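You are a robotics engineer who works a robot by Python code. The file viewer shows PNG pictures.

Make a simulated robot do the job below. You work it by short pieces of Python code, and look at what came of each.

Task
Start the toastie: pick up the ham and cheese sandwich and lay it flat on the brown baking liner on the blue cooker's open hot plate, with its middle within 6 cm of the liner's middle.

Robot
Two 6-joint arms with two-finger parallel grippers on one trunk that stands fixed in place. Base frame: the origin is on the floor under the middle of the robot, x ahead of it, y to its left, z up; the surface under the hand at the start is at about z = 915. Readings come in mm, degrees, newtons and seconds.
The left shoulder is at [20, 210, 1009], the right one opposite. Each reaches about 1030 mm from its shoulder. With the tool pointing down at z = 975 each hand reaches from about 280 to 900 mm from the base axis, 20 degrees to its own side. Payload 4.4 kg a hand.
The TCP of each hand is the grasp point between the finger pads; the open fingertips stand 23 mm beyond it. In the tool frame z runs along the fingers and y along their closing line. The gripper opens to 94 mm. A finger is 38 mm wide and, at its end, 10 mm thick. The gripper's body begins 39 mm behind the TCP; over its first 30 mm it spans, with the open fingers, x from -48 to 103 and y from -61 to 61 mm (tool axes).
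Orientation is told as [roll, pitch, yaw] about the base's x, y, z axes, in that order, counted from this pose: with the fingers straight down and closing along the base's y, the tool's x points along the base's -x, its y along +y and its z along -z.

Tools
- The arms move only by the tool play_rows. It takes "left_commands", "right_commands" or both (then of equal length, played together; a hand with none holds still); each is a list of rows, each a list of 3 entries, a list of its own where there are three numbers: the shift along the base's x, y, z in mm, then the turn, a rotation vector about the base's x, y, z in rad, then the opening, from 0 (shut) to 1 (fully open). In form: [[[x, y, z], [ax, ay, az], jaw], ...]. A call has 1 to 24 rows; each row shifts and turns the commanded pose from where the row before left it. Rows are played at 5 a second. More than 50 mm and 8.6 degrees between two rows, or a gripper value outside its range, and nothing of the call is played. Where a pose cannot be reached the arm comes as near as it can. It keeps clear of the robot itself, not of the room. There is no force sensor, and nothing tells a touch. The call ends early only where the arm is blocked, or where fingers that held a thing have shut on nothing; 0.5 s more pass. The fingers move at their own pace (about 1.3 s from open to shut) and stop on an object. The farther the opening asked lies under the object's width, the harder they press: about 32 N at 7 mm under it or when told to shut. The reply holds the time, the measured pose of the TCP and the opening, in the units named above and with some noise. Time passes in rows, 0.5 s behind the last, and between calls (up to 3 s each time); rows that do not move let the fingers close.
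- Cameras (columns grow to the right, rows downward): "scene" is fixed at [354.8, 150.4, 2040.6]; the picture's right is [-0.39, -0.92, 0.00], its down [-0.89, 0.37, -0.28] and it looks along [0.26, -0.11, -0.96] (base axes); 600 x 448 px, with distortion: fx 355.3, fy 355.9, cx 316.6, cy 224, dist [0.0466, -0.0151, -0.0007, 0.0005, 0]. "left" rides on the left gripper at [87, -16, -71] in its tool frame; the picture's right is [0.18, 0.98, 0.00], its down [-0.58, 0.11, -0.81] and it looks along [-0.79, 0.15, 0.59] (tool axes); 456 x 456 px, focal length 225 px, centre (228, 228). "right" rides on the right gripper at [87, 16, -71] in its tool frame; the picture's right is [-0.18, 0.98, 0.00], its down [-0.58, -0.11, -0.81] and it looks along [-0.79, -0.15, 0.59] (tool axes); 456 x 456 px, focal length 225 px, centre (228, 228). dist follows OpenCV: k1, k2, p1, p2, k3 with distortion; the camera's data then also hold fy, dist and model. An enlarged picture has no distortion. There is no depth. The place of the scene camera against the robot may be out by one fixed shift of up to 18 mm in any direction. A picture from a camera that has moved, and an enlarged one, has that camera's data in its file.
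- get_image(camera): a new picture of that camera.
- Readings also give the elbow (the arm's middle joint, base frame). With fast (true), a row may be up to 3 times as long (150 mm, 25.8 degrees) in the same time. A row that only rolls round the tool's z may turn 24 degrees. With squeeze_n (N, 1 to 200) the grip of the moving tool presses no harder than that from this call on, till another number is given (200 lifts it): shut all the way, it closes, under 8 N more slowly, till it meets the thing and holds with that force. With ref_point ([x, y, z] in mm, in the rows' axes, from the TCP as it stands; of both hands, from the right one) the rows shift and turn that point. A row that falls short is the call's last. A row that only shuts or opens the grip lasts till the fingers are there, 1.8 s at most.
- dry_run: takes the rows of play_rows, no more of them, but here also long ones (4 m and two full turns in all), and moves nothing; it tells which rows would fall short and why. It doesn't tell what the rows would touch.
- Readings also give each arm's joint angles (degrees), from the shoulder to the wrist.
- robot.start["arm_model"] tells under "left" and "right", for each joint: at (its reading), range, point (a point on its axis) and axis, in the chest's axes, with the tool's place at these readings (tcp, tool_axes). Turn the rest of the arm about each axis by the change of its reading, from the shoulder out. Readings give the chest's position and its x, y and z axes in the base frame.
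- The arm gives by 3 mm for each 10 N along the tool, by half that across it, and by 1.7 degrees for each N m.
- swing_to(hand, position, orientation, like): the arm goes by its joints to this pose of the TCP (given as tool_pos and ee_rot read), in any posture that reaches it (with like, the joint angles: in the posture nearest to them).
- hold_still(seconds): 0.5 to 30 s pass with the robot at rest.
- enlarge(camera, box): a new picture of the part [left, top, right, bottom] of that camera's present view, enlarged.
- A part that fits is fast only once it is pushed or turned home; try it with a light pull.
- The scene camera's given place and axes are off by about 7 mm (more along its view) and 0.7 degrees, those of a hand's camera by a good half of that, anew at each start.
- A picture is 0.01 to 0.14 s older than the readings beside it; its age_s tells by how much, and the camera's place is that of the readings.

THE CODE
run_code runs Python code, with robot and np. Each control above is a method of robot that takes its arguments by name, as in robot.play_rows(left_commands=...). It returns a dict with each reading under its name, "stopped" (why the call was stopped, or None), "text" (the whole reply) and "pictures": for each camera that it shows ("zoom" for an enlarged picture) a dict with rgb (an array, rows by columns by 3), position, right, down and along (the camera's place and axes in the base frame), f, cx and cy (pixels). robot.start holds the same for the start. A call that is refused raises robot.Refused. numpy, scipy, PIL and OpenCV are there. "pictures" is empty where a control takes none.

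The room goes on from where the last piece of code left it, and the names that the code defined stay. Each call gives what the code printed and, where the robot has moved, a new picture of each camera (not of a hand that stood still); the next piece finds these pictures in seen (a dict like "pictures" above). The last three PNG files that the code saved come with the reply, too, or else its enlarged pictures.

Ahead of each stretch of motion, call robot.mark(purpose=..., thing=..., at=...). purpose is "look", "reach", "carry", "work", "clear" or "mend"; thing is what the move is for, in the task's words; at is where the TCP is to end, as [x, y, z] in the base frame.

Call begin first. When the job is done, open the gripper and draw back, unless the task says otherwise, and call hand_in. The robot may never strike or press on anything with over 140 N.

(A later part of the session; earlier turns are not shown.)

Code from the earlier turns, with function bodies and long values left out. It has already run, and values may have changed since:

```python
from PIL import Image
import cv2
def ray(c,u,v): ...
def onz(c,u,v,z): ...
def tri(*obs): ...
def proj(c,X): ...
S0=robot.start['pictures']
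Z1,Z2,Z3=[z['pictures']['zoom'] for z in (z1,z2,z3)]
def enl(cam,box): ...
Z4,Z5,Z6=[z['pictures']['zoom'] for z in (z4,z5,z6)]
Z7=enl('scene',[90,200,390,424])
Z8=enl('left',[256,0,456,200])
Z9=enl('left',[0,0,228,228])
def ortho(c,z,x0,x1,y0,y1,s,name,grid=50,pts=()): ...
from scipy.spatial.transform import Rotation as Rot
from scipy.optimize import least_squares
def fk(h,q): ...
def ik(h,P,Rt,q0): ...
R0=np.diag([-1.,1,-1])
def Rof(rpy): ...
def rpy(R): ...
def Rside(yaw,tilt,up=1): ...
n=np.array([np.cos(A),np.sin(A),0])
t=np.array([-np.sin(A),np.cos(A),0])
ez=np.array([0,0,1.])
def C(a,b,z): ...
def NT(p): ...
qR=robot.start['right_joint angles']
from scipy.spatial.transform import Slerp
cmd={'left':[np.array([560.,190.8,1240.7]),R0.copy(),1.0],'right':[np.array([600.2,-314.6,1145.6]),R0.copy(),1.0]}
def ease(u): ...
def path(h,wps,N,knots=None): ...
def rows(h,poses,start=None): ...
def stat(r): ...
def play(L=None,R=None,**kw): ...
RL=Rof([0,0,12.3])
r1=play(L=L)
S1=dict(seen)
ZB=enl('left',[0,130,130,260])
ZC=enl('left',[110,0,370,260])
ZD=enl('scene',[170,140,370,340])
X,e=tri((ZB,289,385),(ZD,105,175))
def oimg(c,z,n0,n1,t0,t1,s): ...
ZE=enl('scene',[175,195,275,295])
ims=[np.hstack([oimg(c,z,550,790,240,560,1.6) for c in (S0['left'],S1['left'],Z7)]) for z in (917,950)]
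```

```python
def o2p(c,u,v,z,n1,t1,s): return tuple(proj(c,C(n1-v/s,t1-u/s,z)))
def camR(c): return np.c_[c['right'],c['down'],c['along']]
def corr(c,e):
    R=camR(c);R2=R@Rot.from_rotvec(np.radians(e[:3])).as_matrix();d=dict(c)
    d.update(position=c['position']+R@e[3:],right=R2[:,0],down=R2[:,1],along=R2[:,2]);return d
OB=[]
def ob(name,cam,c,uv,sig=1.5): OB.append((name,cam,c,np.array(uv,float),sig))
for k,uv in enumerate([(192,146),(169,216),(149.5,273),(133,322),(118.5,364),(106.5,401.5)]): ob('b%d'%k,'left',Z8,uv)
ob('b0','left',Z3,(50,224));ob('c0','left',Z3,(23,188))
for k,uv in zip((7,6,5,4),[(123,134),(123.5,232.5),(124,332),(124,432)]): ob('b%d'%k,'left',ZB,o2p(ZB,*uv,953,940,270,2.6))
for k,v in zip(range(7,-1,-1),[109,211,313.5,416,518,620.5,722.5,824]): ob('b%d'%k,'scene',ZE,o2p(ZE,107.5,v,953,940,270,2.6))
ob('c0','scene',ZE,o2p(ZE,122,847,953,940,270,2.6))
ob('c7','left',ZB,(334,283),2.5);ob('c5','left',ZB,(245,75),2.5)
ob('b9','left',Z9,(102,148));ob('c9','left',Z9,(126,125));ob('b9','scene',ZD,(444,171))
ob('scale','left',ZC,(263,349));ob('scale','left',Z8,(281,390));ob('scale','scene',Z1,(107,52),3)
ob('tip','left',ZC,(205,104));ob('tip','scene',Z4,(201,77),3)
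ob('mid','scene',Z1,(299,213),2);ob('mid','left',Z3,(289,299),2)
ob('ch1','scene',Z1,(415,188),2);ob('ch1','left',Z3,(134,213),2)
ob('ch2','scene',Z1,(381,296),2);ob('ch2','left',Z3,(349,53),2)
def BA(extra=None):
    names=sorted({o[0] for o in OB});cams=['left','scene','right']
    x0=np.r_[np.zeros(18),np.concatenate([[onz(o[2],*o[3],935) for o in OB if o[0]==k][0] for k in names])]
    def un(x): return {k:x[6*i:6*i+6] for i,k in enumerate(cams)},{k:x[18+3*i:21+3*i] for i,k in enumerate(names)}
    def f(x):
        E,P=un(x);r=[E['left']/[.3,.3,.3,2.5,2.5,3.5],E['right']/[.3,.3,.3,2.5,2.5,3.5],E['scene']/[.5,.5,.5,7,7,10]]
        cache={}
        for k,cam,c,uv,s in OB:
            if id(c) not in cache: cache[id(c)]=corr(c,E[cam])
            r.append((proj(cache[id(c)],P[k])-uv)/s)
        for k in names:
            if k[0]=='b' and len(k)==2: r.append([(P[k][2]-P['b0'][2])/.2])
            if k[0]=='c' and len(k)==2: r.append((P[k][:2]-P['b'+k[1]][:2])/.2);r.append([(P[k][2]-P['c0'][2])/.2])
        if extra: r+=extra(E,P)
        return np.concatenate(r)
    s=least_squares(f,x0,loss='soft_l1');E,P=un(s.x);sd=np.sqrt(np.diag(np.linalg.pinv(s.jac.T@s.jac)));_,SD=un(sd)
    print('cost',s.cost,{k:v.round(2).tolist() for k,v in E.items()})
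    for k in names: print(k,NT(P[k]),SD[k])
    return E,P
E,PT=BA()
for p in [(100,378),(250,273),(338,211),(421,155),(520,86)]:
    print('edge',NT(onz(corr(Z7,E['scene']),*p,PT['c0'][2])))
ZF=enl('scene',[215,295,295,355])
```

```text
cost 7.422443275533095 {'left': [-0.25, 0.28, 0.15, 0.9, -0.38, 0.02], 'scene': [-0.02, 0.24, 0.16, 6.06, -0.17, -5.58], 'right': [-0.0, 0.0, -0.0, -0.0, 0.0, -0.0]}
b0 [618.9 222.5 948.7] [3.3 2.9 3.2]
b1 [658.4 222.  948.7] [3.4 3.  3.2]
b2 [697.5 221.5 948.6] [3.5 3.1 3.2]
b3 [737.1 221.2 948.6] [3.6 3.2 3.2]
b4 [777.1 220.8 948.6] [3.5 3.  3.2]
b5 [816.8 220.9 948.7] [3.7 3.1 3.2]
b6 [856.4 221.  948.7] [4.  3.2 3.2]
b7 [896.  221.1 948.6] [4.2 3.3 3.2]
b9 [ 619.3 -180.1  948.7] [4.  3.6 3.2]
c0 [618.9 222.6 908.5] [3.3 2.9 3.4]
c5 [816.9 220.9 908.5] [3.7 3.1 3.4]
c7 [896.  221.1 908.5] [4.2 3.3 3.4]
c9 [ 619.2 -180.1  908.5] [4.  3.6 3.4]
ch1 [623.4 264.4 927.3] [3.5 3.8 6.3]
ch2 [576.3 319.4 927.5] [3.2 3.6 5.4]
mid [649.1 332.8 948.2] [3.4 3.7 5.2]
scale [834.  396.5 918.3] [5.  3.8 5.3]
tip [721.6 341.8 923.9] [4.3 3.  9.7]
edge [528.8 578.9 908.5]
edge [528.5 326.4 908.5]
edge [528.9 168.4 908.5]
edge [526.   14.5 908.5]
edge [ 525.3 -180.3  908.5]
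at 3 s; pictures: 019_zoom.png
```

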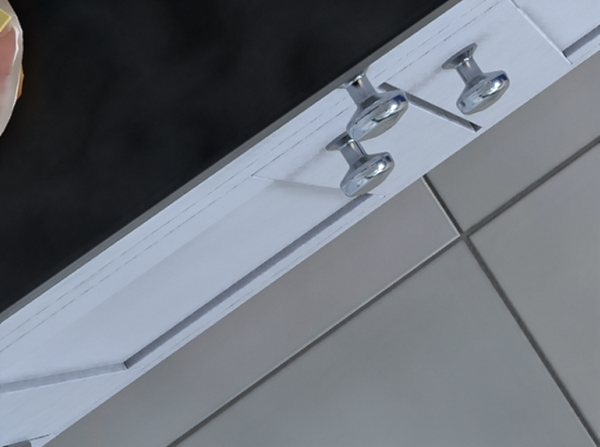

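```python
for p in [(0,313),(220,158),(445,0)]: print('top edge',NT(onz(corr(ZF,E['scene']),*p,PT['c0'][2])))
Lclear=C(520,440,1230)
Lp=[[C(745,334,943),RL,.53],[C(640,334,943),RL,.53],[C(655,340,1040),RL,.53],[Lclear,RL,.53]]
Rp=[cmd['right']]*3+[[C(500,-50,1060),Rside(12.3,25,-1),1],[C(450,240,932),Rside(12.3,0,-1),1],[C(505,328,932),Rside(12.3,0,-1),1],[C(505,300,1040),Rside(12.3,0,-1),1],[np.array([700,-50,1090.]),Rside(-20,10,-1),1],[np.array([870,-430,1000.]),Rside(-40,32,-1),1]]
Lp=Lp+[Lp[-1]]*(len(Rp)-len(Lp))
d=robot.dry_run(left_commands=rows('left',Lp),right_commands=rows('right',Rp));print(d)
def trace(h,poses,q,start=None,sub=8,pr=True):
    prev=start or cmd[h];out=[]
    for p in poses:
        sl=Slerp([0,1],Rot.from_matrix([prev[1],p[1]]))
        for s in np.arange(1,sub+1)/sub: q,e=ik(h,prev[0]+(p[0]-prev[0])*s,sl(s).as_matrix(),q)
        pts=fk(h,q)[2];prev=p;out.append(q)
        if pr: print(h,NT(p[0]),q,round(e,1),'elbow',pts[3],'wrist',pts[5])
    return out
trace('left',Lp[:4],r1['left_joint angles']);trace('right',Rp[3:],qR)
ZG=enl('scene',[400,90,600,290]);ZH=enl('scene',[90,210,330,448]);ZI=enl('scene',[300,250,600,448])
```

```text
top edge [528.6 331.9 908.5]
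top edge [528.8 226.6 908.5]
top edge [528.9 115.4 908.5]
{'stopped': None, 'text': 'every row is in reach', 'every row is in reach': '', 'pictures': {}}
left [745. 334. 943.] [ 13.6  38.3   0.   84.6 -24.1  54.7  12.4] 0.0 elbow [ 332.8  398.  1303.6] wrist [ 656.7  485.1 1120. ]
left [640. 334. 943.] [ 14.2  27.2   0.  107.3 -28.5  44.1  18.5] 0.0 elbow [ 262.3  403.6 1360.8] wrist [ 554.1  462.7 1120. ]
left [ 655.  340. 1040.] [ 11.2  22.6   0.   98.2 -23.5  57.4  13.6] 0.0 elbow [ 233.4  392.1 1384.8] wrist [ 567.5  471.8 1217. ]
left [ 520.  440. 1230.] [ 15.    1.2   0.   95.6 -19.8  78.6   0.5] 0.0 elbow [  68.8  382.  1442.5] wrist [ 414.3  540.7 1407. ]
right [ 500.  -50. 1060.] [ -30.8   29.3    0.   139.9 -148.1   53.    61.4] 0.0 elbow [ 247.3 -215.1 1419.3] wrist [ 342.4   23.5 1134.8]
right [450. 240. 932.] [ -60.8   68.1    0.   120.9 -130.9   91.7   77.2] 0.0 elbow [ 238.8  112.1 1271.3] wrist [215.6 292.6 932. ]
right [505. 328. 932.] [ -62.4   74.5    0.   101.5 -128.9   83.3   67.3] 0.0 elbow [ 233.6  145.6 1229. ] wrist [250.6 390.3 932. ]
right [ 505.  300. 1040.] [ -62.5   62.5    0.   107.1 -128.    79.3   62.1] 0.0 elbow [ 220.2   90.  1309.5] wrist [ 256.6  363.  1040. ]
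right [ 673.3 -198.  1090. ] [ -20.4   40.3    0.   115.6 -134.    69.8   54. ] 0.0 elbow [ 332.5 -213.7 1358.9] wrist [ 536.2    9.6 1120.7]
right [ 758.4 -605.5 1000. ] [   8.7   49.8    0.    78.9 -110.9   39.    23.8] 0.0 elbow [ 399.3 -356.9 1242.7] wrist [ 755.  -333.5 1093.8]
at 3 s; pictures: scene, 021_zoom.png, 022_zoom.png, 023_zoom.png
```

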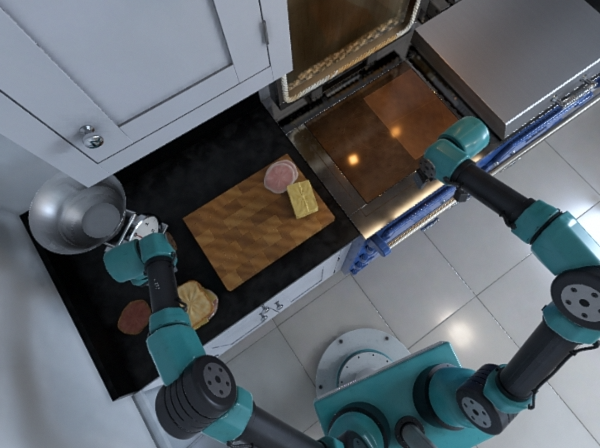

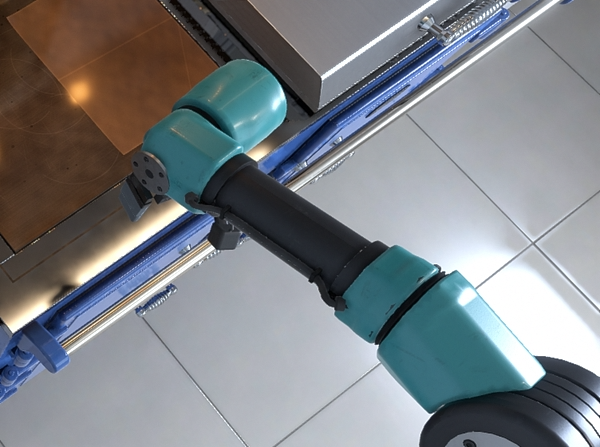

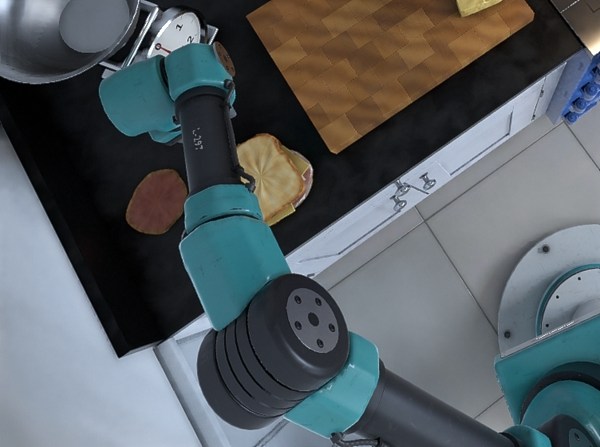

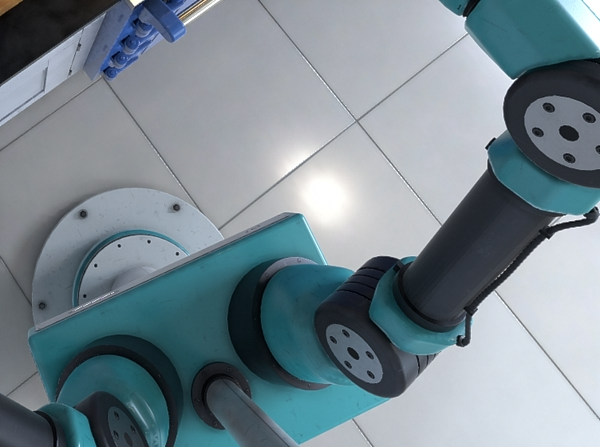

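```python
end=C(642,334,944)
L=path('left',[[C(750,335,955),RL,.53],[C(735,334,944),RL,.53],[end,RL,.53]],18,knots=[0,.2,.34,1])
print(stat(rows('left',L)));print([NT(p[0]).round().tolist() for p in L])
robot.mark(purpose='reach',thing='ham and cheese sandwich',at=L[5][0].tolist())
r2=play(L=L[:6])
```

```text
(np.float64(13.40326163206678), np.float64(0.0))
[[763.0, 345.0, 994.0], [760.0, 342.0, 982.0], [757.0, 338.0, 969.0], [752.0, 336.0, 959.0], [747.0, 334.0, 951.0], [740.0, 334.0, 945.0], [732.0, 334.0, 944.0], [724.0, 334.0, 944.0], [715.0, 333.0, 944.0], [706.0, 333.0, 944.0], [697.0, 333.0, 944.0], [688.0, 333.0, 944.0], [679.0, 333.0, 944.0], [670.0, 333.0, 944.0], [662.0, 333.0, 944.0], [654.0, 334.0, 944.0], [647.0, 334.0, 944.0], [642.0, 334.0, 944.0]]
t: 4.5
left_tool_pos: [651.3, 483.0, 946.2]
left_ee_rot: [-0.2, 0.1, 12.2]
left_finger_gap: 50.7
left_joint angles: [13.6, 37.6, 0.0, 85.6, -24.0, 54.5, 12.4]
left_elbow: [333.0, 398.2, 1307.0]
right_tool_pos: [600.3, -314.8, 1145.4]
right_ee_rot: [0.0, -0.1, 0.0]
right_finger_gap: 94.1
right_joint angles: [-7.4, 21.6, 0.0, 92.2, -21.2, 70.1, 15.4]
right_elbow: [229.2, -329.1, 1413.9]
left joints allow a turn about the tool's z of: [180.0, -160.0]
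chest position: [-0.2, 0.7, 1007.8]
chest axes: [[1.0, 0.0, 0.0], [0.0, 1.0, 0.0], [0.0, 0.0, 1.0]] None
at 4 s; pictures: scene, left
```

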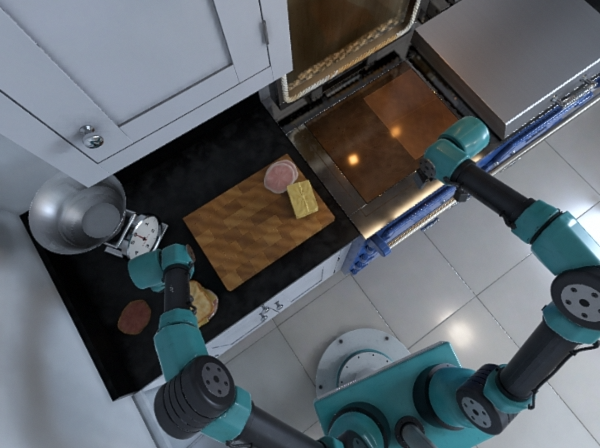

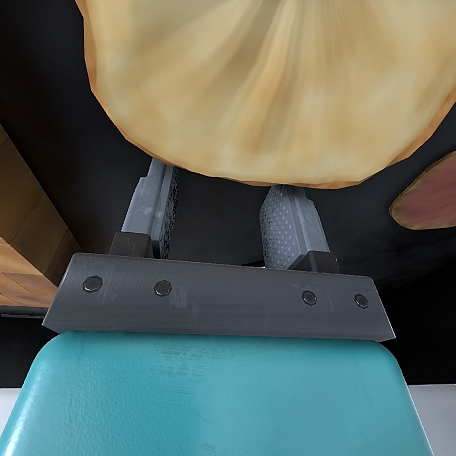

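```python
S2=dict(seen)
ZJ=enl('left',[0,200,130,330])
ZK=enl('left',[196,30,456,290])
ims=[np.hstack([oimg(corr(c,E['left']),z,620,790,260,520,2) for c in (S0['left'],S1['left'],S2['left'])]) for z in (912,945)]
Image.fromarray(np.vstack(ims)).save('cmp2.png')
Image.fromarray(np.hstack([ZJ['rgb'],ZK['rgb']])).save('z.png')
```

```text
at 4 s; pictures: cmp2.png, z.png
```

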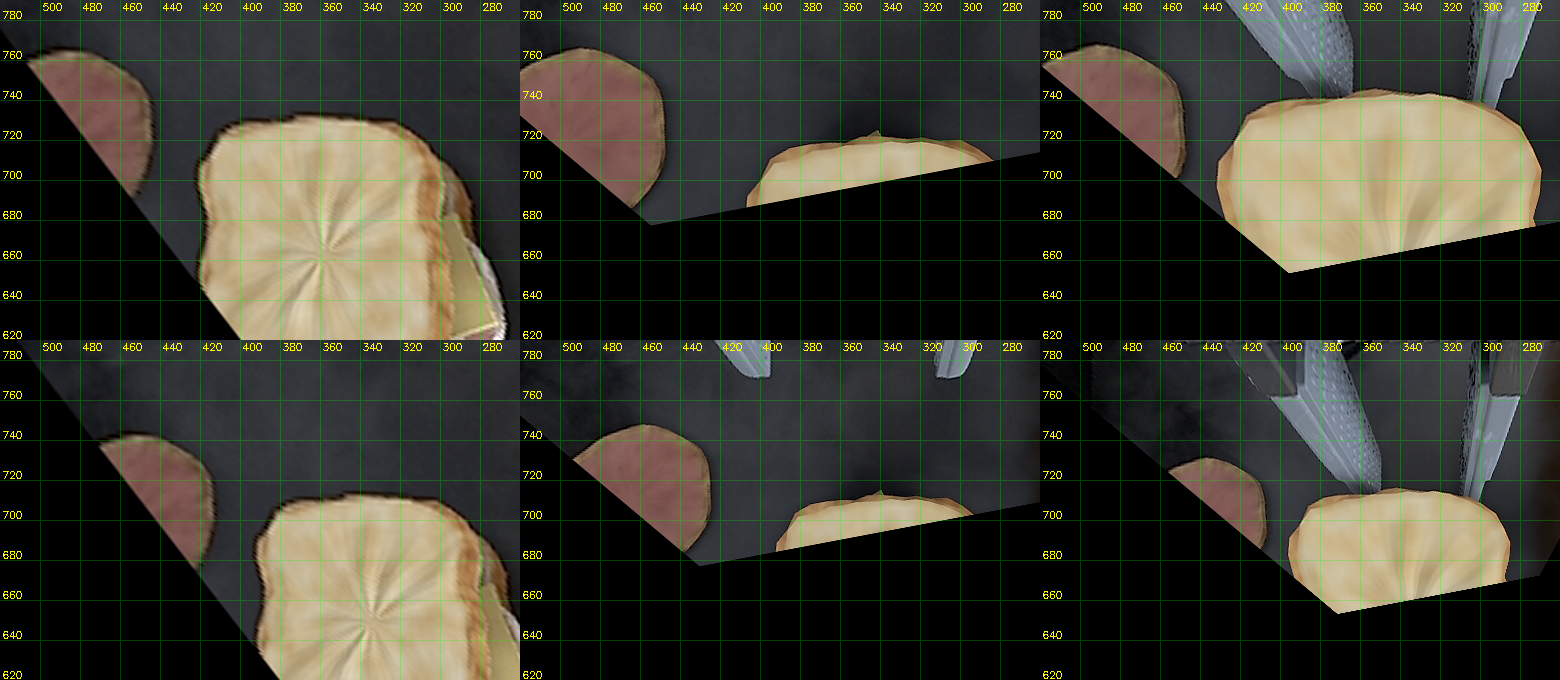

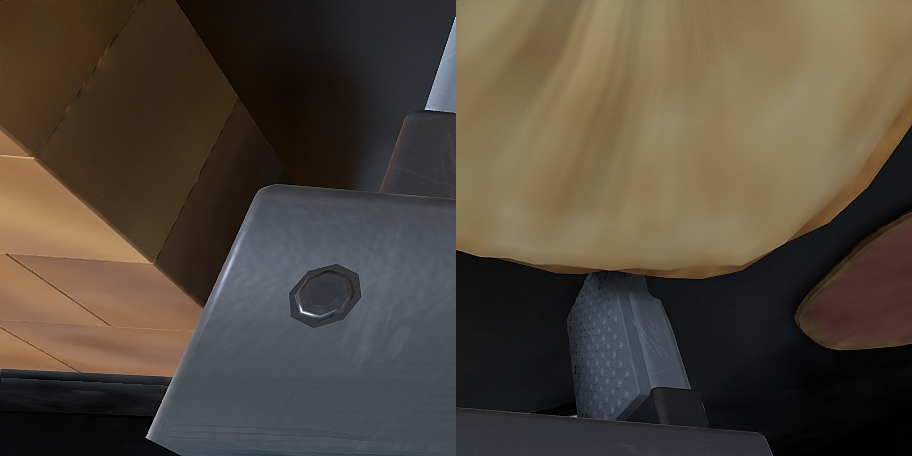

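```python
ob('b4','left',ZJ,(34,157),2);ob('b5','left',ZJ,(154,264),2);ob('c5','left',ZJ,(239,97),2.5)
E,PT=BA()
end=C(640,334,943)
L=path('left',[[end,RL,.53]],11)
robot.mark(purpose='work',thing='ham and cheese sandwich',at=end.tolist())
r3=play(L=L)
ZL=enl('scene',[160,280,260,380])
```

```text
cost 14.916190570412697 {'left': [-0.41, 0.88, 0.06, 1.33, -0.93, -3.42], 'scene': [-0.11, 0.13, -0.35, 3.5, 1.09, 0.26], 'right': [0.0, -0.0, -0.0, -0.0, 0.0, 0.0]}
b0 [614.7 225.  953.8] [4.3 3.3 3.9]
b1 [654.  225.  953.8] [4.3 3.4 3.9]
b2 [692.8 224.9 953.8] [4.4 3.5 3.9]
b3 [732.1 225.  953.8] [4.5 3.6 3.9]
b4 [772.2 225.5 953.9] [4.4 3.4 3.9]
b5 [811.  226.  953.9] [4.6 3.5 3.9]
b6 [849.4 226.4 953.8] [4.7 3.6 3.9]
b7 [888.2 226.8 953.8] [4.8 3.7 3.9]
b9 [ 618.1 -173.4  953.8] [5.3 3.6 3.9]
c0 [614.7 225.  914.7] [4.3 3.3 4. ]
c5 [811.  226.  914.7] [4.6 3.5 4. ]
c7 [888.2 226.8 914.7] [4.8 3.7 4. ]
c9 [ 618.1 -173.4  914.7] [5.3 3.6 4. ]
ch1 [619.1 267.1 931.9] [4.4 4.1 6.6]
ch2 [571.5 320.8 933.1] [4.1 3.9 5.8]
mid [643.7 334.7 954. ] [4.2 4.  5.5]
scale [823.6 396.2 928.1] [5.1 4.1 5.4]
tip [715.1 342.2 937.3] [ 5.2  3.5 10.8]
t: 7.1
left_tool_pos: [554.4, 461.9, 943.6]
left_ee_rot: [-0.1, 0.0, 12.2]
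left_finger_gap: 49.6
left_joint angles: [14.2, 27.1, 0.0, 107.4, -28.4, 44.1, 18.5]
left_elbow: [261.6, 403.8, 1362.5]
right_tool_pos: [600.3, -314.8, 1145.4]
right_ee_rot: [0.0, -0.1, 0.0]
right_finger_gap: 94.1
right_joint angles: [-7.4, 21.6, 0.0, 92.2, -21.2, 70.1, 15.4]
right_elbow: [229.2, -329.1, 1413.9]
left joints allow a turn about the tool's z of: [190.0, -150.0]
chest position: [-0.2, 0.7, 1007.8]
chest axes: [[1.0, 0.0, 0.0], [0.0, 1.0, 0.0], [0.0, 0.0, 1.0]] None
at 7 s; pictures: scene, left, 030_zoom.png
```

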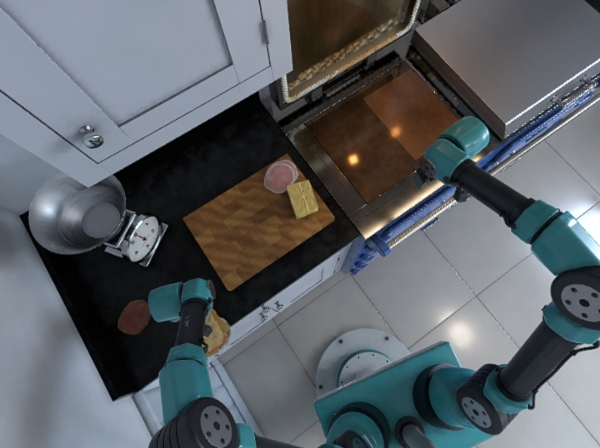

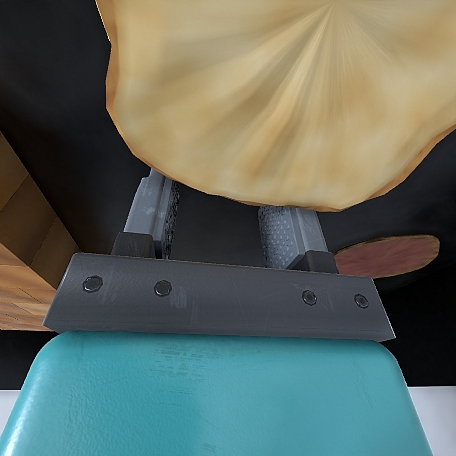

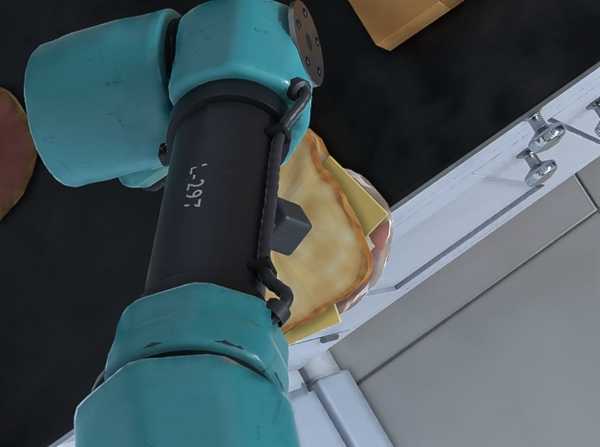

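```python
S3=dict(seen)
c=corr(ZL,E['scene'])
print('ch1',NT(onz(c,388,213,932)),'ch2',NT(onz(c,341,321,933)),'ham near',NT(onz(c,352,305,930)),'bread near',NT(onz(c,310,316,945)))
print('mid',NT(onz(corr(S3['left'],E['left']),332,6,954)))
for p in [(392,207),(500,133),(600,63)]: print('edge',NT(onz(c,*p,914.7)))
Image.fromarray(np.hstack([oimg(c,930,450,660,230,430,3),oimg(corr(S3['left'],E['left']),952,450,660,230,430,3)])).save('cmp.png')
```

```text
ch1 [520.2 277.8 932. ] ch2 [479.5 337.5 933. ] ham near [484.2 327.3 930. ] bread near [492.3 349.4 945. ]
mid [555.3 341.5 954. ]
edge [524.3 276.9 914.7]
edge [524.1 191.3 914.7]
edge [524.7 109.6 914.7]
at 7 s; pictures: cmp.png
```

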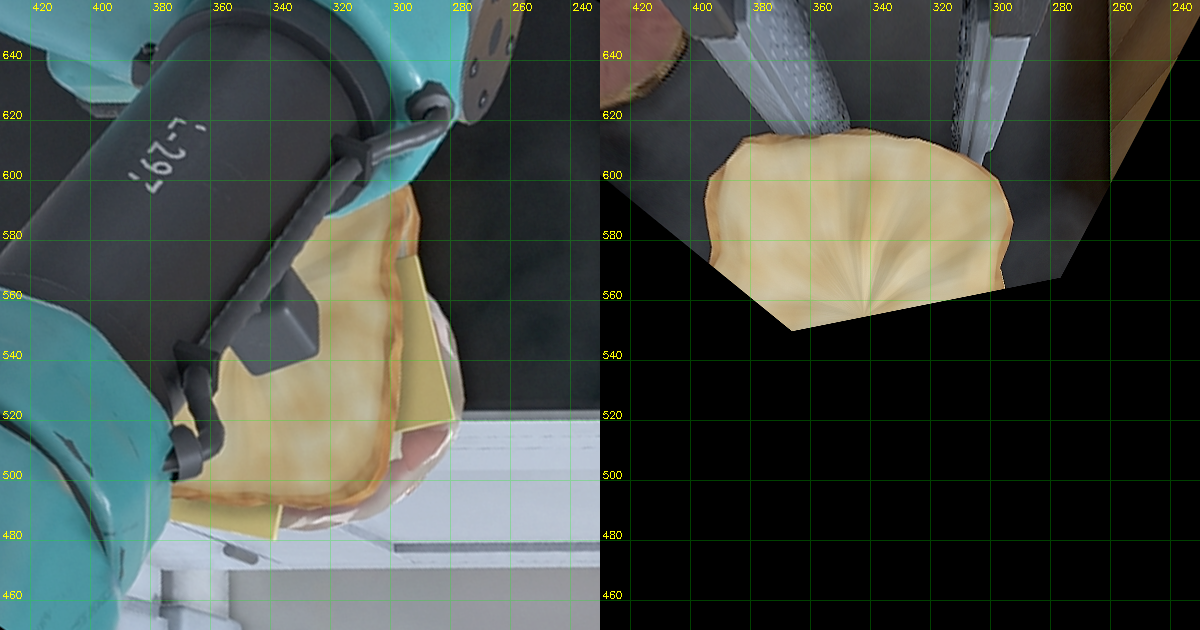

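```python
end=C(631,334,943)
robot.mark(purpose='work',thing='ham and cheese sandwich',at=end.tolist())
r4=play(L=path('left',[[end,RL,.53]],2))
Lclear=C(530,440,1220)
L=path('left',[[C(642,335,965),RL,.53],[C(640,345,1020),RL,.53],[Lclear,RL,1.0]],11,knots=[0,.14,.33,1])
print(stat(rows('left',L)),[NT(p[0]).round().tolist() for p in L])
robot.mark(purpose='clear',thing='ham and cheese sandwich',at=Lclear.tolist())
r5=play(L=L)
ZM=enl('scene',[160,285,250,375])
```

```text
t: 7.8
left_tool_pos: [545.0, 460.5, 944.0]
left_ee_rot: [0.0, -0.1, 12.5]
left_finger_gap: 49.6
left_joint angles: [14.3, 26.2, 0.0, 109.1, -28.8, 43.3, 19.0]
left_elbow: [255.3, 403.4, 1363.5]
right_tool_pos: [600.3, -314.8, 1145.5]
right_ee_rot: [0.0, -0.1, 0.0]
right_finger_gap: 94.1
right_joint angles: [-7.4, 21.6, 0.0, 92.2, -21.2, 70.1, 15.4]
right_elbow: [229.2, -329.1, 1413.9]
left joints allow a turn about the tool's z of: [190.0, -150.0]
chest position: [-0.2, 0.7, 1007.8]
chest axes: [[1.0, 0.0, 0.0], [0.0, 1.0, 0.0], [0.0, 0.0, 1.0]] None
(np.float64(40.45157760188439), np.float64(0.0)) [[637.0, 334.0, 950.0], [642.0, 335.0, 964.0], [642.0, 339.0, 988.0], [640.0, 345.0, 1021.0], [635.0, 354.0, 1053.0], [623.0, 366.0, 1087.0], [607.0, 381.0, 1120.0], [587.0, 397.0, 1151.0], [565.0, 413.0, 1179.0], [546.0, 428.0, 1203.0], [530.0, 440.0, 1220.0]]
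t: 10.5
left_tool_pos: [424.0, 544.3, 1220.2]
left_ee_rot: [0.2, 0.0, 12.3]
left_finger_gap: 93.9
left_joint angles: [15.4, 2.5, 0.0, 95.4, -20.0, 77.3, 0.5]
left_elbow: [77.9, 385.3, 1437.3]
right_tool_pos: [600.2, -314.8, 1145.5]
right_ee_rot: [0.0, -0.1, 0.0]
right_finger_gap: 94.1
right_joint angles: [-7.4, 21.6, 0.0, 92.2, -21.2, 70.1, 15.4]
right_elbow: [229.2, -329.1, 1413.9]
left joints allow a turn about the tool's z of: [170.0, -170.0]
chest position: [-0.2, 0.7, 1007.8]
chest axes: [[1.0, -0.0001, 0.0], [0.0001, 1.0, 0.0], [0.0, 0.0, 1.0]] None
at 10 s; pictures: scene, left, 034_zoom.png
```

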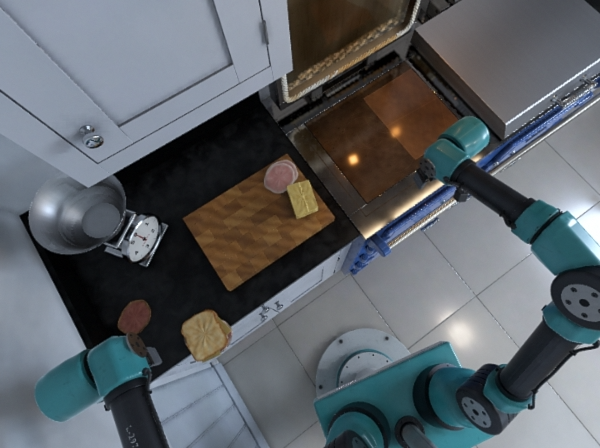

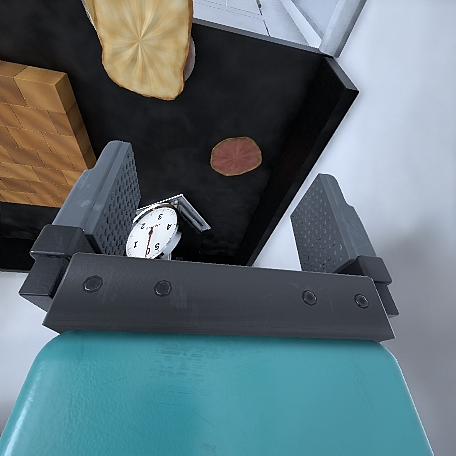

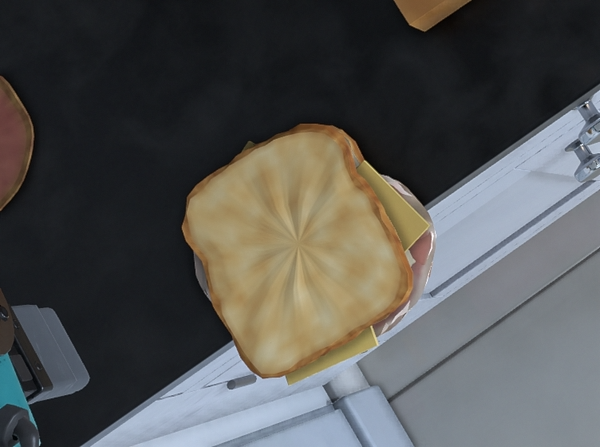

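```python
S5=dict(seen)
ZN=enl('left',[30,0,230,200])
ZO=enl('left',[190,0,370,180])
ZP=enl('scene',[90,330,190,430])
```

```text
at 10 s; pictures: 036_zoom.png, 037_zoom.png, 038_zoom.png
```

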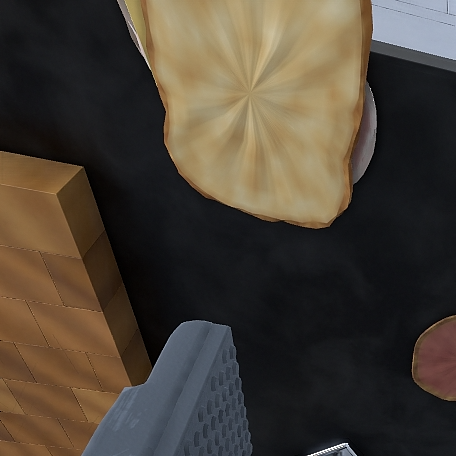

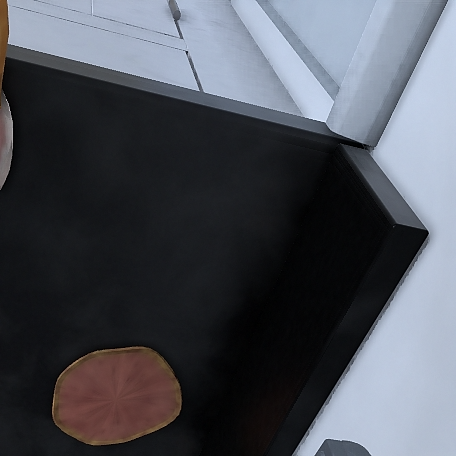

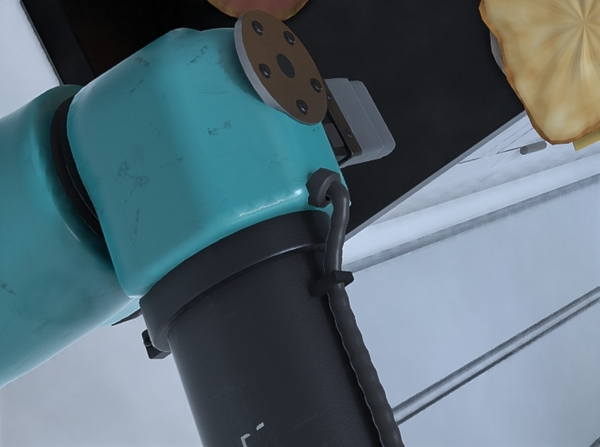

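```python
ob('b0','left',ZN,(57,194));ob('c0','left',ZN,(84,166));ob('b1','left',ZN,(81,260));ob('b2','left',ZN,(102,314));ob('b3','left',ZN,(120,358));ob('c1','left',ZN,(105,229),2)
ob('mid2','left',ZN,(251,92));ob('mid2','scene',ZM,(297,243),2);ob('scale','left',ZN,(347,443),2)
E,PT=BA()
zc=PT['c0'][2]
for p in [(8,57),(170,97),(335,138)]: print('edge',NT(onz(corr(ZO,E['left']),*p,zc)))
for p in [(80,447),(230,342),(430,205),(600,85)]: print('edge',NT(onz(corr(ZM,E['scene']),*p,zc)))
Image.fromarray(np.hstack([oimg(corr(ZM,E['scene']),940,450,660,230,430,3),oimg(corr(ZN,E['left']),950,450,660,230,430,3)])).save('cmp.png')
RP=Rside(12.3,0,-1)
pre=C(435,325,934)
Rr=path('right',[[C(520,-150,1125),Slerp([0,1],Rot.from_matrix([R0,RP]))(.42).as_matrix(),1],[C(470,130,1030),Slerp([0,1],Rot.from_matrix([R0,RP]))(.8).as_matrix(),1],[pre,RP,1]],22)
print(stat(rows('right',Rr)))
qs=trace('right',Rr,r5['right_joint angles'],sub=1)
print(robot.dry_run(right_commands=rows('right',Rr))['text'])
```

```text
cost 19.142866869892835 {'left': [-0.34, 0.43, 0.13, 0.98, -1.89, -12.02], 'scene': [-0.25, 0.27, -0.13, 7.94, 2.3, -5.72], 'right': [0.0, -0.0, -0.0, 0.0, 0.0, -0.0]}
b0 [607.6 222.5 958. ] [5.2 3.  6. ]
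b1 [646.9 222.3 958. ] [5.3 3.1 6. ]
b2 [686.  222.1 958. ] [5.4 3.2 6. ]
b3 [725.1 222.1 957.9] [5.5 3.2 6. ]
b4 [764.5 222.2 958. ] [5.5 3.  6. ]
b5 [803.6 222.3 958. ] [5.8 3.  6. ]
b6 [842.  222.5 957.9] [5.9 3.1 6. ]
b7 [880.9 222.6 957.9] [6.1 3.2 6. ]
b9 [ 608.7 -176.4  958. ] [5.3 3.  6. ]
c0 [607.6 222.6 918.6] [5.2 3.  6.2]
c1 [646.9 222.3 918.6] [5.3 3.1 6.2]
c5 [803.6 222.4 918.6] [5.8 3.  6.2]
c7 [880.9 222.6 918.6] [6.1 3.2 6.2]
c9 [ 608.7 -176.4  918.6] [5.3 3.  6.2]
ch1 [612.3 264.5 935.7] [5.3 4.  8.1]
ch2 [565.2 318.7 936.5] [5.1 3.9 7.4]
mid [637.5 332.2 957.2] [5.4 4.  7.2]
mid2 [536.7 341.  955.5] [5.1 3.2 7. ]
scale [819.7 394.3 928.5] [6.3 4.  6.9]
tip [708.3 339.8 939.7] [ 6.1  3.5 11.4]
edge [516.6 399.5 918.6]
edge [516.5 483.4 918.6]
edge [516.5 577.3 918.6]
edge [516.9 512.2 918.6]
edge [517.2 411.6 918.6]
edge [516.2 273.4 918.6]
edge [517.1 150.1 918.6]
(np.float64(48.177069524623356), np.float64(7.751620832353329))
right [ 521.1 -415.8 1145.5] [ -9.7  20.8   0.   95.3 -23.9  67.2  17. ] 0.0 elbow [ 221.7 -322.  1417.4] wrist [ 590.6 -289.8 1322.2]
right [ 522.8 -392.  1145. ] [-12.5  20.    0.   99.  -27.4  63.8  19.5] 0.0 elbow [ 213.6 -315.1 1423.1] wrist [ 578.3 -259.9 1320.9]
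right [ 524.2 -364.3 1144. ] [-15.7  19.2   0.  103.2 -32.   60.2  22.8] 0.0 elbow [ 205.3 -307.3 1428.7] wrist [ 563.1 -225.9 1318. ]
right [ 525.1 -333.2 1142.4] [-19.2  18.6   0.  107.6 -37.7  56.6  27.2] 0.0 elbow [ 197.8 -298.7 1433.9] wrist [ 545.2 -188.6 1313.2]
right [ 525.4 -298.9 1140. ] [-22.9  18.4   0.  112.2 -44.7  53.4  32.7] 0.0 elbow [ 191.7 -289.  1438.3] wrist [ 524.6 -148.8 1306.2]
right [ 525.  -262.1 1137. ] [-26.7  18.6   0.  116.7 -53.   50.9  39.3] 0.0 elbow [ 187.9 -277.8 1441.7] wrist [ 501.8 -107.6 1296.7]
right [ 523.8 -223.  1133.2] [-30.4  19.3   0.  120.8 -62.2  49.6  46.6] 0.0 elbow [ 187.  -264.3 1444. ] wrist [ 477.1  -65.7 1284.6]
right [ 521.9 -182.2 1128.8] [-34.   20.7   0.  124.2 -71.8  49.7  54. ] 0.0 elbow [ 188.9 -247.6 1445. ] wrist [ 451.1  -24.  1270.1]
right [ 519.3 -140.1 1123.7] [-37.5  22.7   0.  126.8 -80.8  51.1  60.8] 0.0 elbow [ 193.3 -226.9 1444.6] wrist [ 424.8   17.  1253.4]
right [ 514.5  -96.7 1115. ] [-41.1  25.5   0.  128.9 -88.8  53.6  66.9] 0.0 elbow [ 199.7 -201.1 1442.2] wrist [ 397.4   56.8 1232.3]
right [ 507.3  -52.4 1102.3] [-44.6  29.    0.  130.5 -96.   57.1  72.3] 0.0 elbow [ 207.1 -169.8 1437.3] wrist [ 368.6   95.  1206.2]
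right [ 498.6   -7.9 1086.6] [ -48.    33.2    0.   131.4 -102.1   61.4   76.6] 0.0 elbow [ 214.2 -133.1 1429.1] wrist [ 339.9  131.3 1176.4]
right [ 489.2   36.  1069.2] [ -51.4   37.9    0.   131.6 -107.    66.    79.7] 0.0 elbow [ 219.6  -92.9 1417.2] wrist [ 312.3  165.2 1144.7]
right [ 480.1   78.7 1051.4] [ -54.4   42.8    0.   130.9 -110.9   70.7   81.3] 0.0 elbow [ 222.3  -51.6 1401.7] wrist [ 287.1  196.5 1112.7]
right [ 471.9  119.6 1034.3] [ -57.2   47.7    0.   129.4 -114.3   75.    81.6] 0.0 elbow [ 222.5  -12.4 1383.4] wrist [ 265.3  225.1 1081.9]
right [ 465.   158.  1018.2] [ -59.7   52.2    0.   127.  -116.    78.2   81. ] 0.0 elbow [ 219.    23.2 1364.4] wrist [ 247.6  253.2 1055.6]
right [ 458.5  194.  1001.9] [ -62.    56.4    0.   124.2 -117.2   80.6   80. ] 0.0 elbow [ 213.7   55.2 1344.4] wrist [ 232.2  279.7 1030.9]
right [452.6 227.2 985.9] [ -63.9   60.4    0.   121.2 -118.4   82.6   78.7] 0.0 elbow [ 207.8   83.2 1323.8] wrist [ 218.7  303.7 1007.2]
right [447.2 257.2 970.7] [ -65.5   64.     0.   118.1 -119.7   84.2   77.1] 0.0 elbow [ 201.8  107.1 1303.6] wrist [207.  325.1 985.2]
right [442.4 283.7 956.7] [ -66.8   67.2    0.   115.1 -120.9   85.4   75.3] 0.0 elbow [ 196.2  126.9 1284.5] wrist [197.2 343.8 965.4]
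right [438.3 306.5 944.3] [ -67.8   69.9    0.   112.3 -122.1   86.3   73.6] 0.0 elbow [ 191.2  142.8 1267.2] wrist [189.2 359.6 948.2]
right [435. 325. 934.] [ -68.6   72.2    0.   109.9 -123.1   86.9   72.1] 0.0 elbow [ 187.   155.1 1252.5] wrist [182.8 372.5 934. ]
every row is in reach
at 10 s; pictures: scene, cmp.png
```

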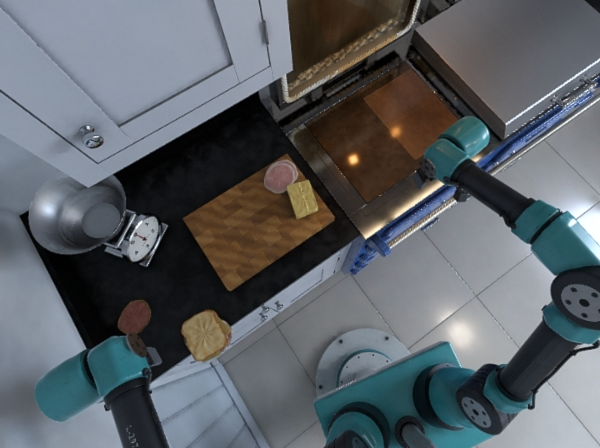

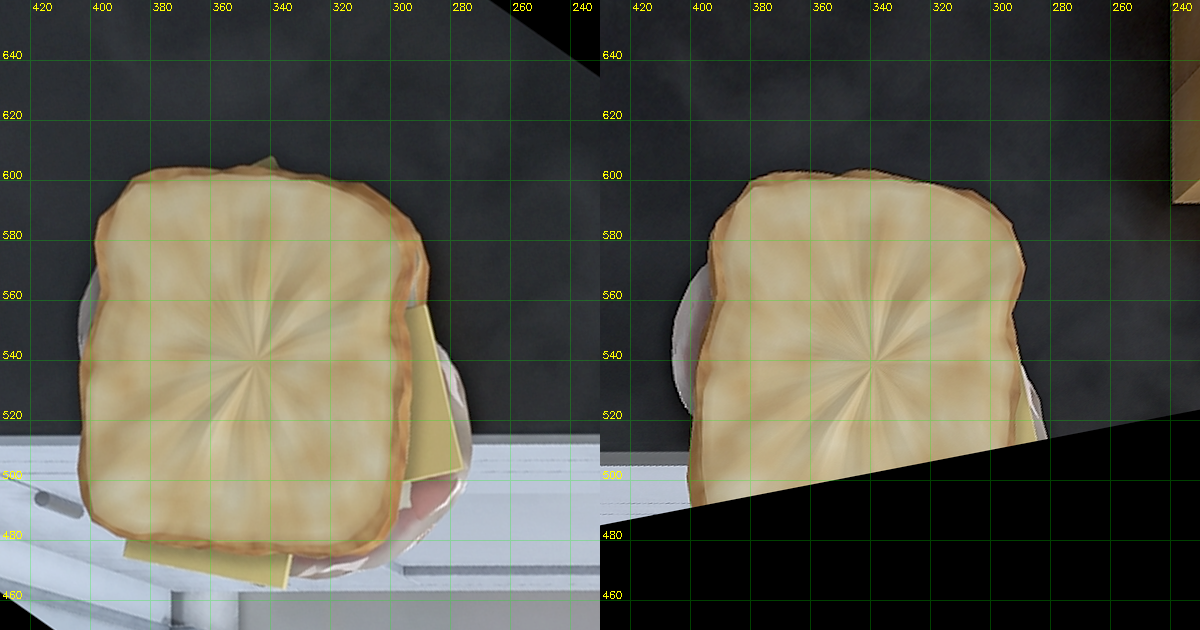

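```python
def BA(extra=None,pr=True):
    names=sorted({o[0] for o in OB});cams=['left','scene','right']
    views=list({id(o[2]):o[2] for o in OB if o[1]!='scene'}.values())
    key=lambda c:tuple(np.r_[c['position'],c['along'],c['right']])
    vk=sorted({key(c) for c in views});nv=len(vk)
    x0=np.r_[np.zeros(18+6*nv),np.concatenate([PT[k] if k in PT else [onz(o[2],*o[3],925) for o in OB if o[0]==k][0] for k in names])]
    def un(x): return {k:x[6*i:6*i+6] for i,k in enumerate(cams)},{k:x[18+6*nv+3*i:21+6*nv+3*i] for i,k in enumerate(names)},{k:x[18+6*i:24+6*i] for i,k in enumerate(vk)}
    def f(x,show=False):
        E,P,V=un(x);r=[E['left']/[.3,.3,.3,2.5,2.5,3.5],E['right']/[.3,.3,.3,2.5,2.5,3.5],E['scene']/[.5,.5,.5,7,7,10]]+[v/[.12,.12,.12,.5,.5,.5] for v in V.values()]
        cache={}
        for k,cam,c,uv,s in OB:
            if id(c) not in cache: cache[id(c)]=corr(c,E[cam]+(V[key(c)] if cam!='scene' else 0))
            r.append((proj(cache[id(c)],P[k])-uv)/s)
            if show and np.linalg.norm(r[-1])>1.5: print('res',k,cam,uv,r[-1])
        for k in names:
            if k[0]=='b' and len(k)==2: r.append([(P[k][2]-P['b0'][2])/.2])
            if k[0]=='c' and len(k)==2: r.append((P[k][:2]-P['b'+k[1]][:2])/.2);r.append([(P[k][2]-P['c0'][2])/.2])
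        if extra: r+=extra(E,P)
        return np.concatenate(r)
    s=least_squares(f,x0);E,P,V=un(s.x);f(s.x,True);sd=np.sqrt(np.diag(np.linalg.pinv(s.jac.T@s.jac)));_,SD,_=un(sd)
    print('cost',s.cost,{k:v.round(2).tolist() for k,v in E.items()})
    for k in names: print(k,NT(P[k]),SD[k])
    return E,P
E,PT=BA()
zc=PT['c0'][2]
for p in [(8,57),(170,97)]: print('edge',NT(onz(corr(ZO,E['left']),*p,zc)))
for p in [(230,342),(430,205)]: print('edge',NT(onz(corr(ZM,E['scene']),*p,zc)))
def fing(h,r,c,e):
    im=c['rgb'].copy();cc=corr(c,e);R=Rof(r[h+'_ee_rot']);P=np.array(r[h+'_tool_pos']);g=r[h+'_finger_gap']/2
    for s in (1,-1):
        for y in (g,g+10):
            q=[proj(cc,P+R@np.array([x,s*y,z])) for x,z in [(19,-25),(19,23),(-19,23),(-19,-25)]]
            cv2.polylines(im,[np.int32(np.round(q))],False,(255,0,0) if y==g else (0,255,0),1)
    return im
ZQ=enl('left',[60,70,400,410]);ZR=enl('right',[60,70,400,410])
Image.fromarray(np.hstack([fing('left',r5,ZQ,E['left']),fing('right',r5,ZR,E['right'])])).resize((1824,912),Image.LANCZOS).crop((0,100,1824,700)).save('z.png')
```

```text
res b5 left [106.5 401.5] [ 1.5 -0.3]
cost 13.621198141364383 {'left': [-0.33, 0.36, 0.12, 0.67, -0.61, -0.76], 'scene': [-0.0, 0.23, -0.0, 4.92, 0.21, -4.34], 'right': [0.0, -0.0, 0.0, -0.0, 0.0, 0.0]}
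b0 [618.1 222.8 951. ] [3.1 2.6 3. ]
b1 [657.6 222.4 951. ] [3.1 2.6 3. ]
b2 [696.9 222.3 951. ] [3.2 2.7 3. ]
b3 [736.1 222.1 951. ] [3.3 2.7 3. ]
b4 [775.9 221.8 951. ] [3.3 2.6 3. ]
b5 [815.5 221.9 951. ] [3.4 2.7 3. ]
b6 [854.6 222.  951. ] [3.6 2.7 3. ]
b7 [894.  222.1 951. ] [3.8 2.8 3. ]
b9 [ 619.5 -177.9  951. ] [3.5 3.  3. ]
c0 [618.1 222.9 911.1] [3.1 2.6 3.1]
c1 [657.5 222.4 911.1] [3.2 2.6 3.1]
c5 [815.5 222.  911. ] [3.4 2.7 3.1]
c7 [894.  222.1 911.1] [3.8 2.8 3.1]
c9 [ 619.5 -177.9  911.1] [3.5 3.  3.1]
ch1 [622.5 264.5 930. ] [3.3 3.5 5.8]
ch2 [575.4 319.3 929.7] [3.1 3.4 5.1]
mid [647.9 332.6 951. ] [3.2 3.4 4.7]
mid2 [546.8 341.9 949. ] [3.2 2.6 4.3]
scale [831.2 395.7 921.9] [3.9 3.2 4. ]
tip [719.8 341.2 929.9] [4.  2.8 8.8]
edge [526.7 400.5 911.1]
edge [526.7 484.8 911.1]
edge [527.4 412.9 911.1]
edge [526.2 273.9 911.1]
at 10 s; pictures: z.png
```

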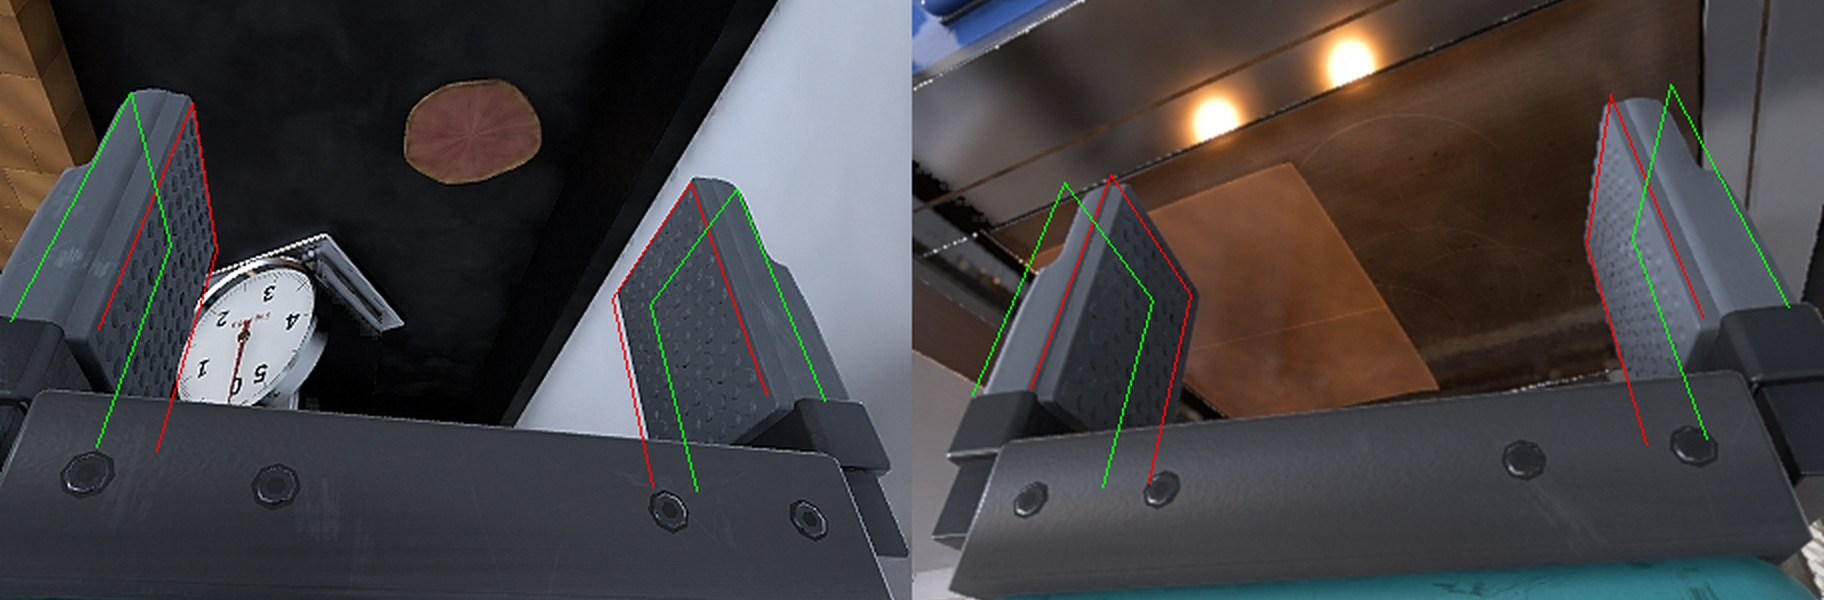

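```python
pre=C(432,338,932)
SL=Slerp([0,1],Rot.from_matrix([R0,RP]))
Rr=path('right',[[C(515,-150,1120),SL(.42).as_matrix(),1],[C(455,140,1005),SL(.82).as_matrix(),1],[pre,RP,1]],23)
print(stat(rows('right',Rr)))
d=robot.dry_run(right_commands=rows('right',Rr))['text'];print(d)
if 'every row' in d:
    robot.mark(purpose='reach',thing='ham and cheese sandwich',at=pre.tolist())
    r6=play(R=Rr)
    ZS=enl('right',[90,0,350,260]);ZT=enl('scene',[160,285,280,405]);ZU=enl('scene',[345,55,475,185])
```

```text
(np.float64(46.73865756075203), np.float64(7.536844979832281))
every row is in reach
t: 15.4
left_tool_pos: [424.4, 544.5, 1219.9]
left_ee_rot: [0.2, 0.0, 12.3]
left_finger_gap: 93.9
left_joint angles: [15.4, 2.5, 0.0, 95.4, -20.1, 77.3, 0.6]
left_elbow: [78.5, 385.8, 1441.9]
right_tool_pos: [349.7, 423.6, 931.9]
right_ee_rot: [-89.9, 0.1, 102.4]
right_finger_gap: 94.1
right_joint angles: [-69.8, 73.2, 0.0, 107.7, -121.8, 86.2, 71.0]
right_elbow: [178.6, 164.7, 1249.5]
right joints allow a turn about the tool's z of: [100.0, -240.0]
chest position: [-0.2, 0.7, 1007.8]
chest axes: [[1.0, 0.0, 0.0], [0.0, 1.0, 0.0], [0.0, 0.0, 1.0]] None
at 15 s; pictures: scene, right, 045_zoom.png, 046_zoom.png, 047_zoom.png
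```

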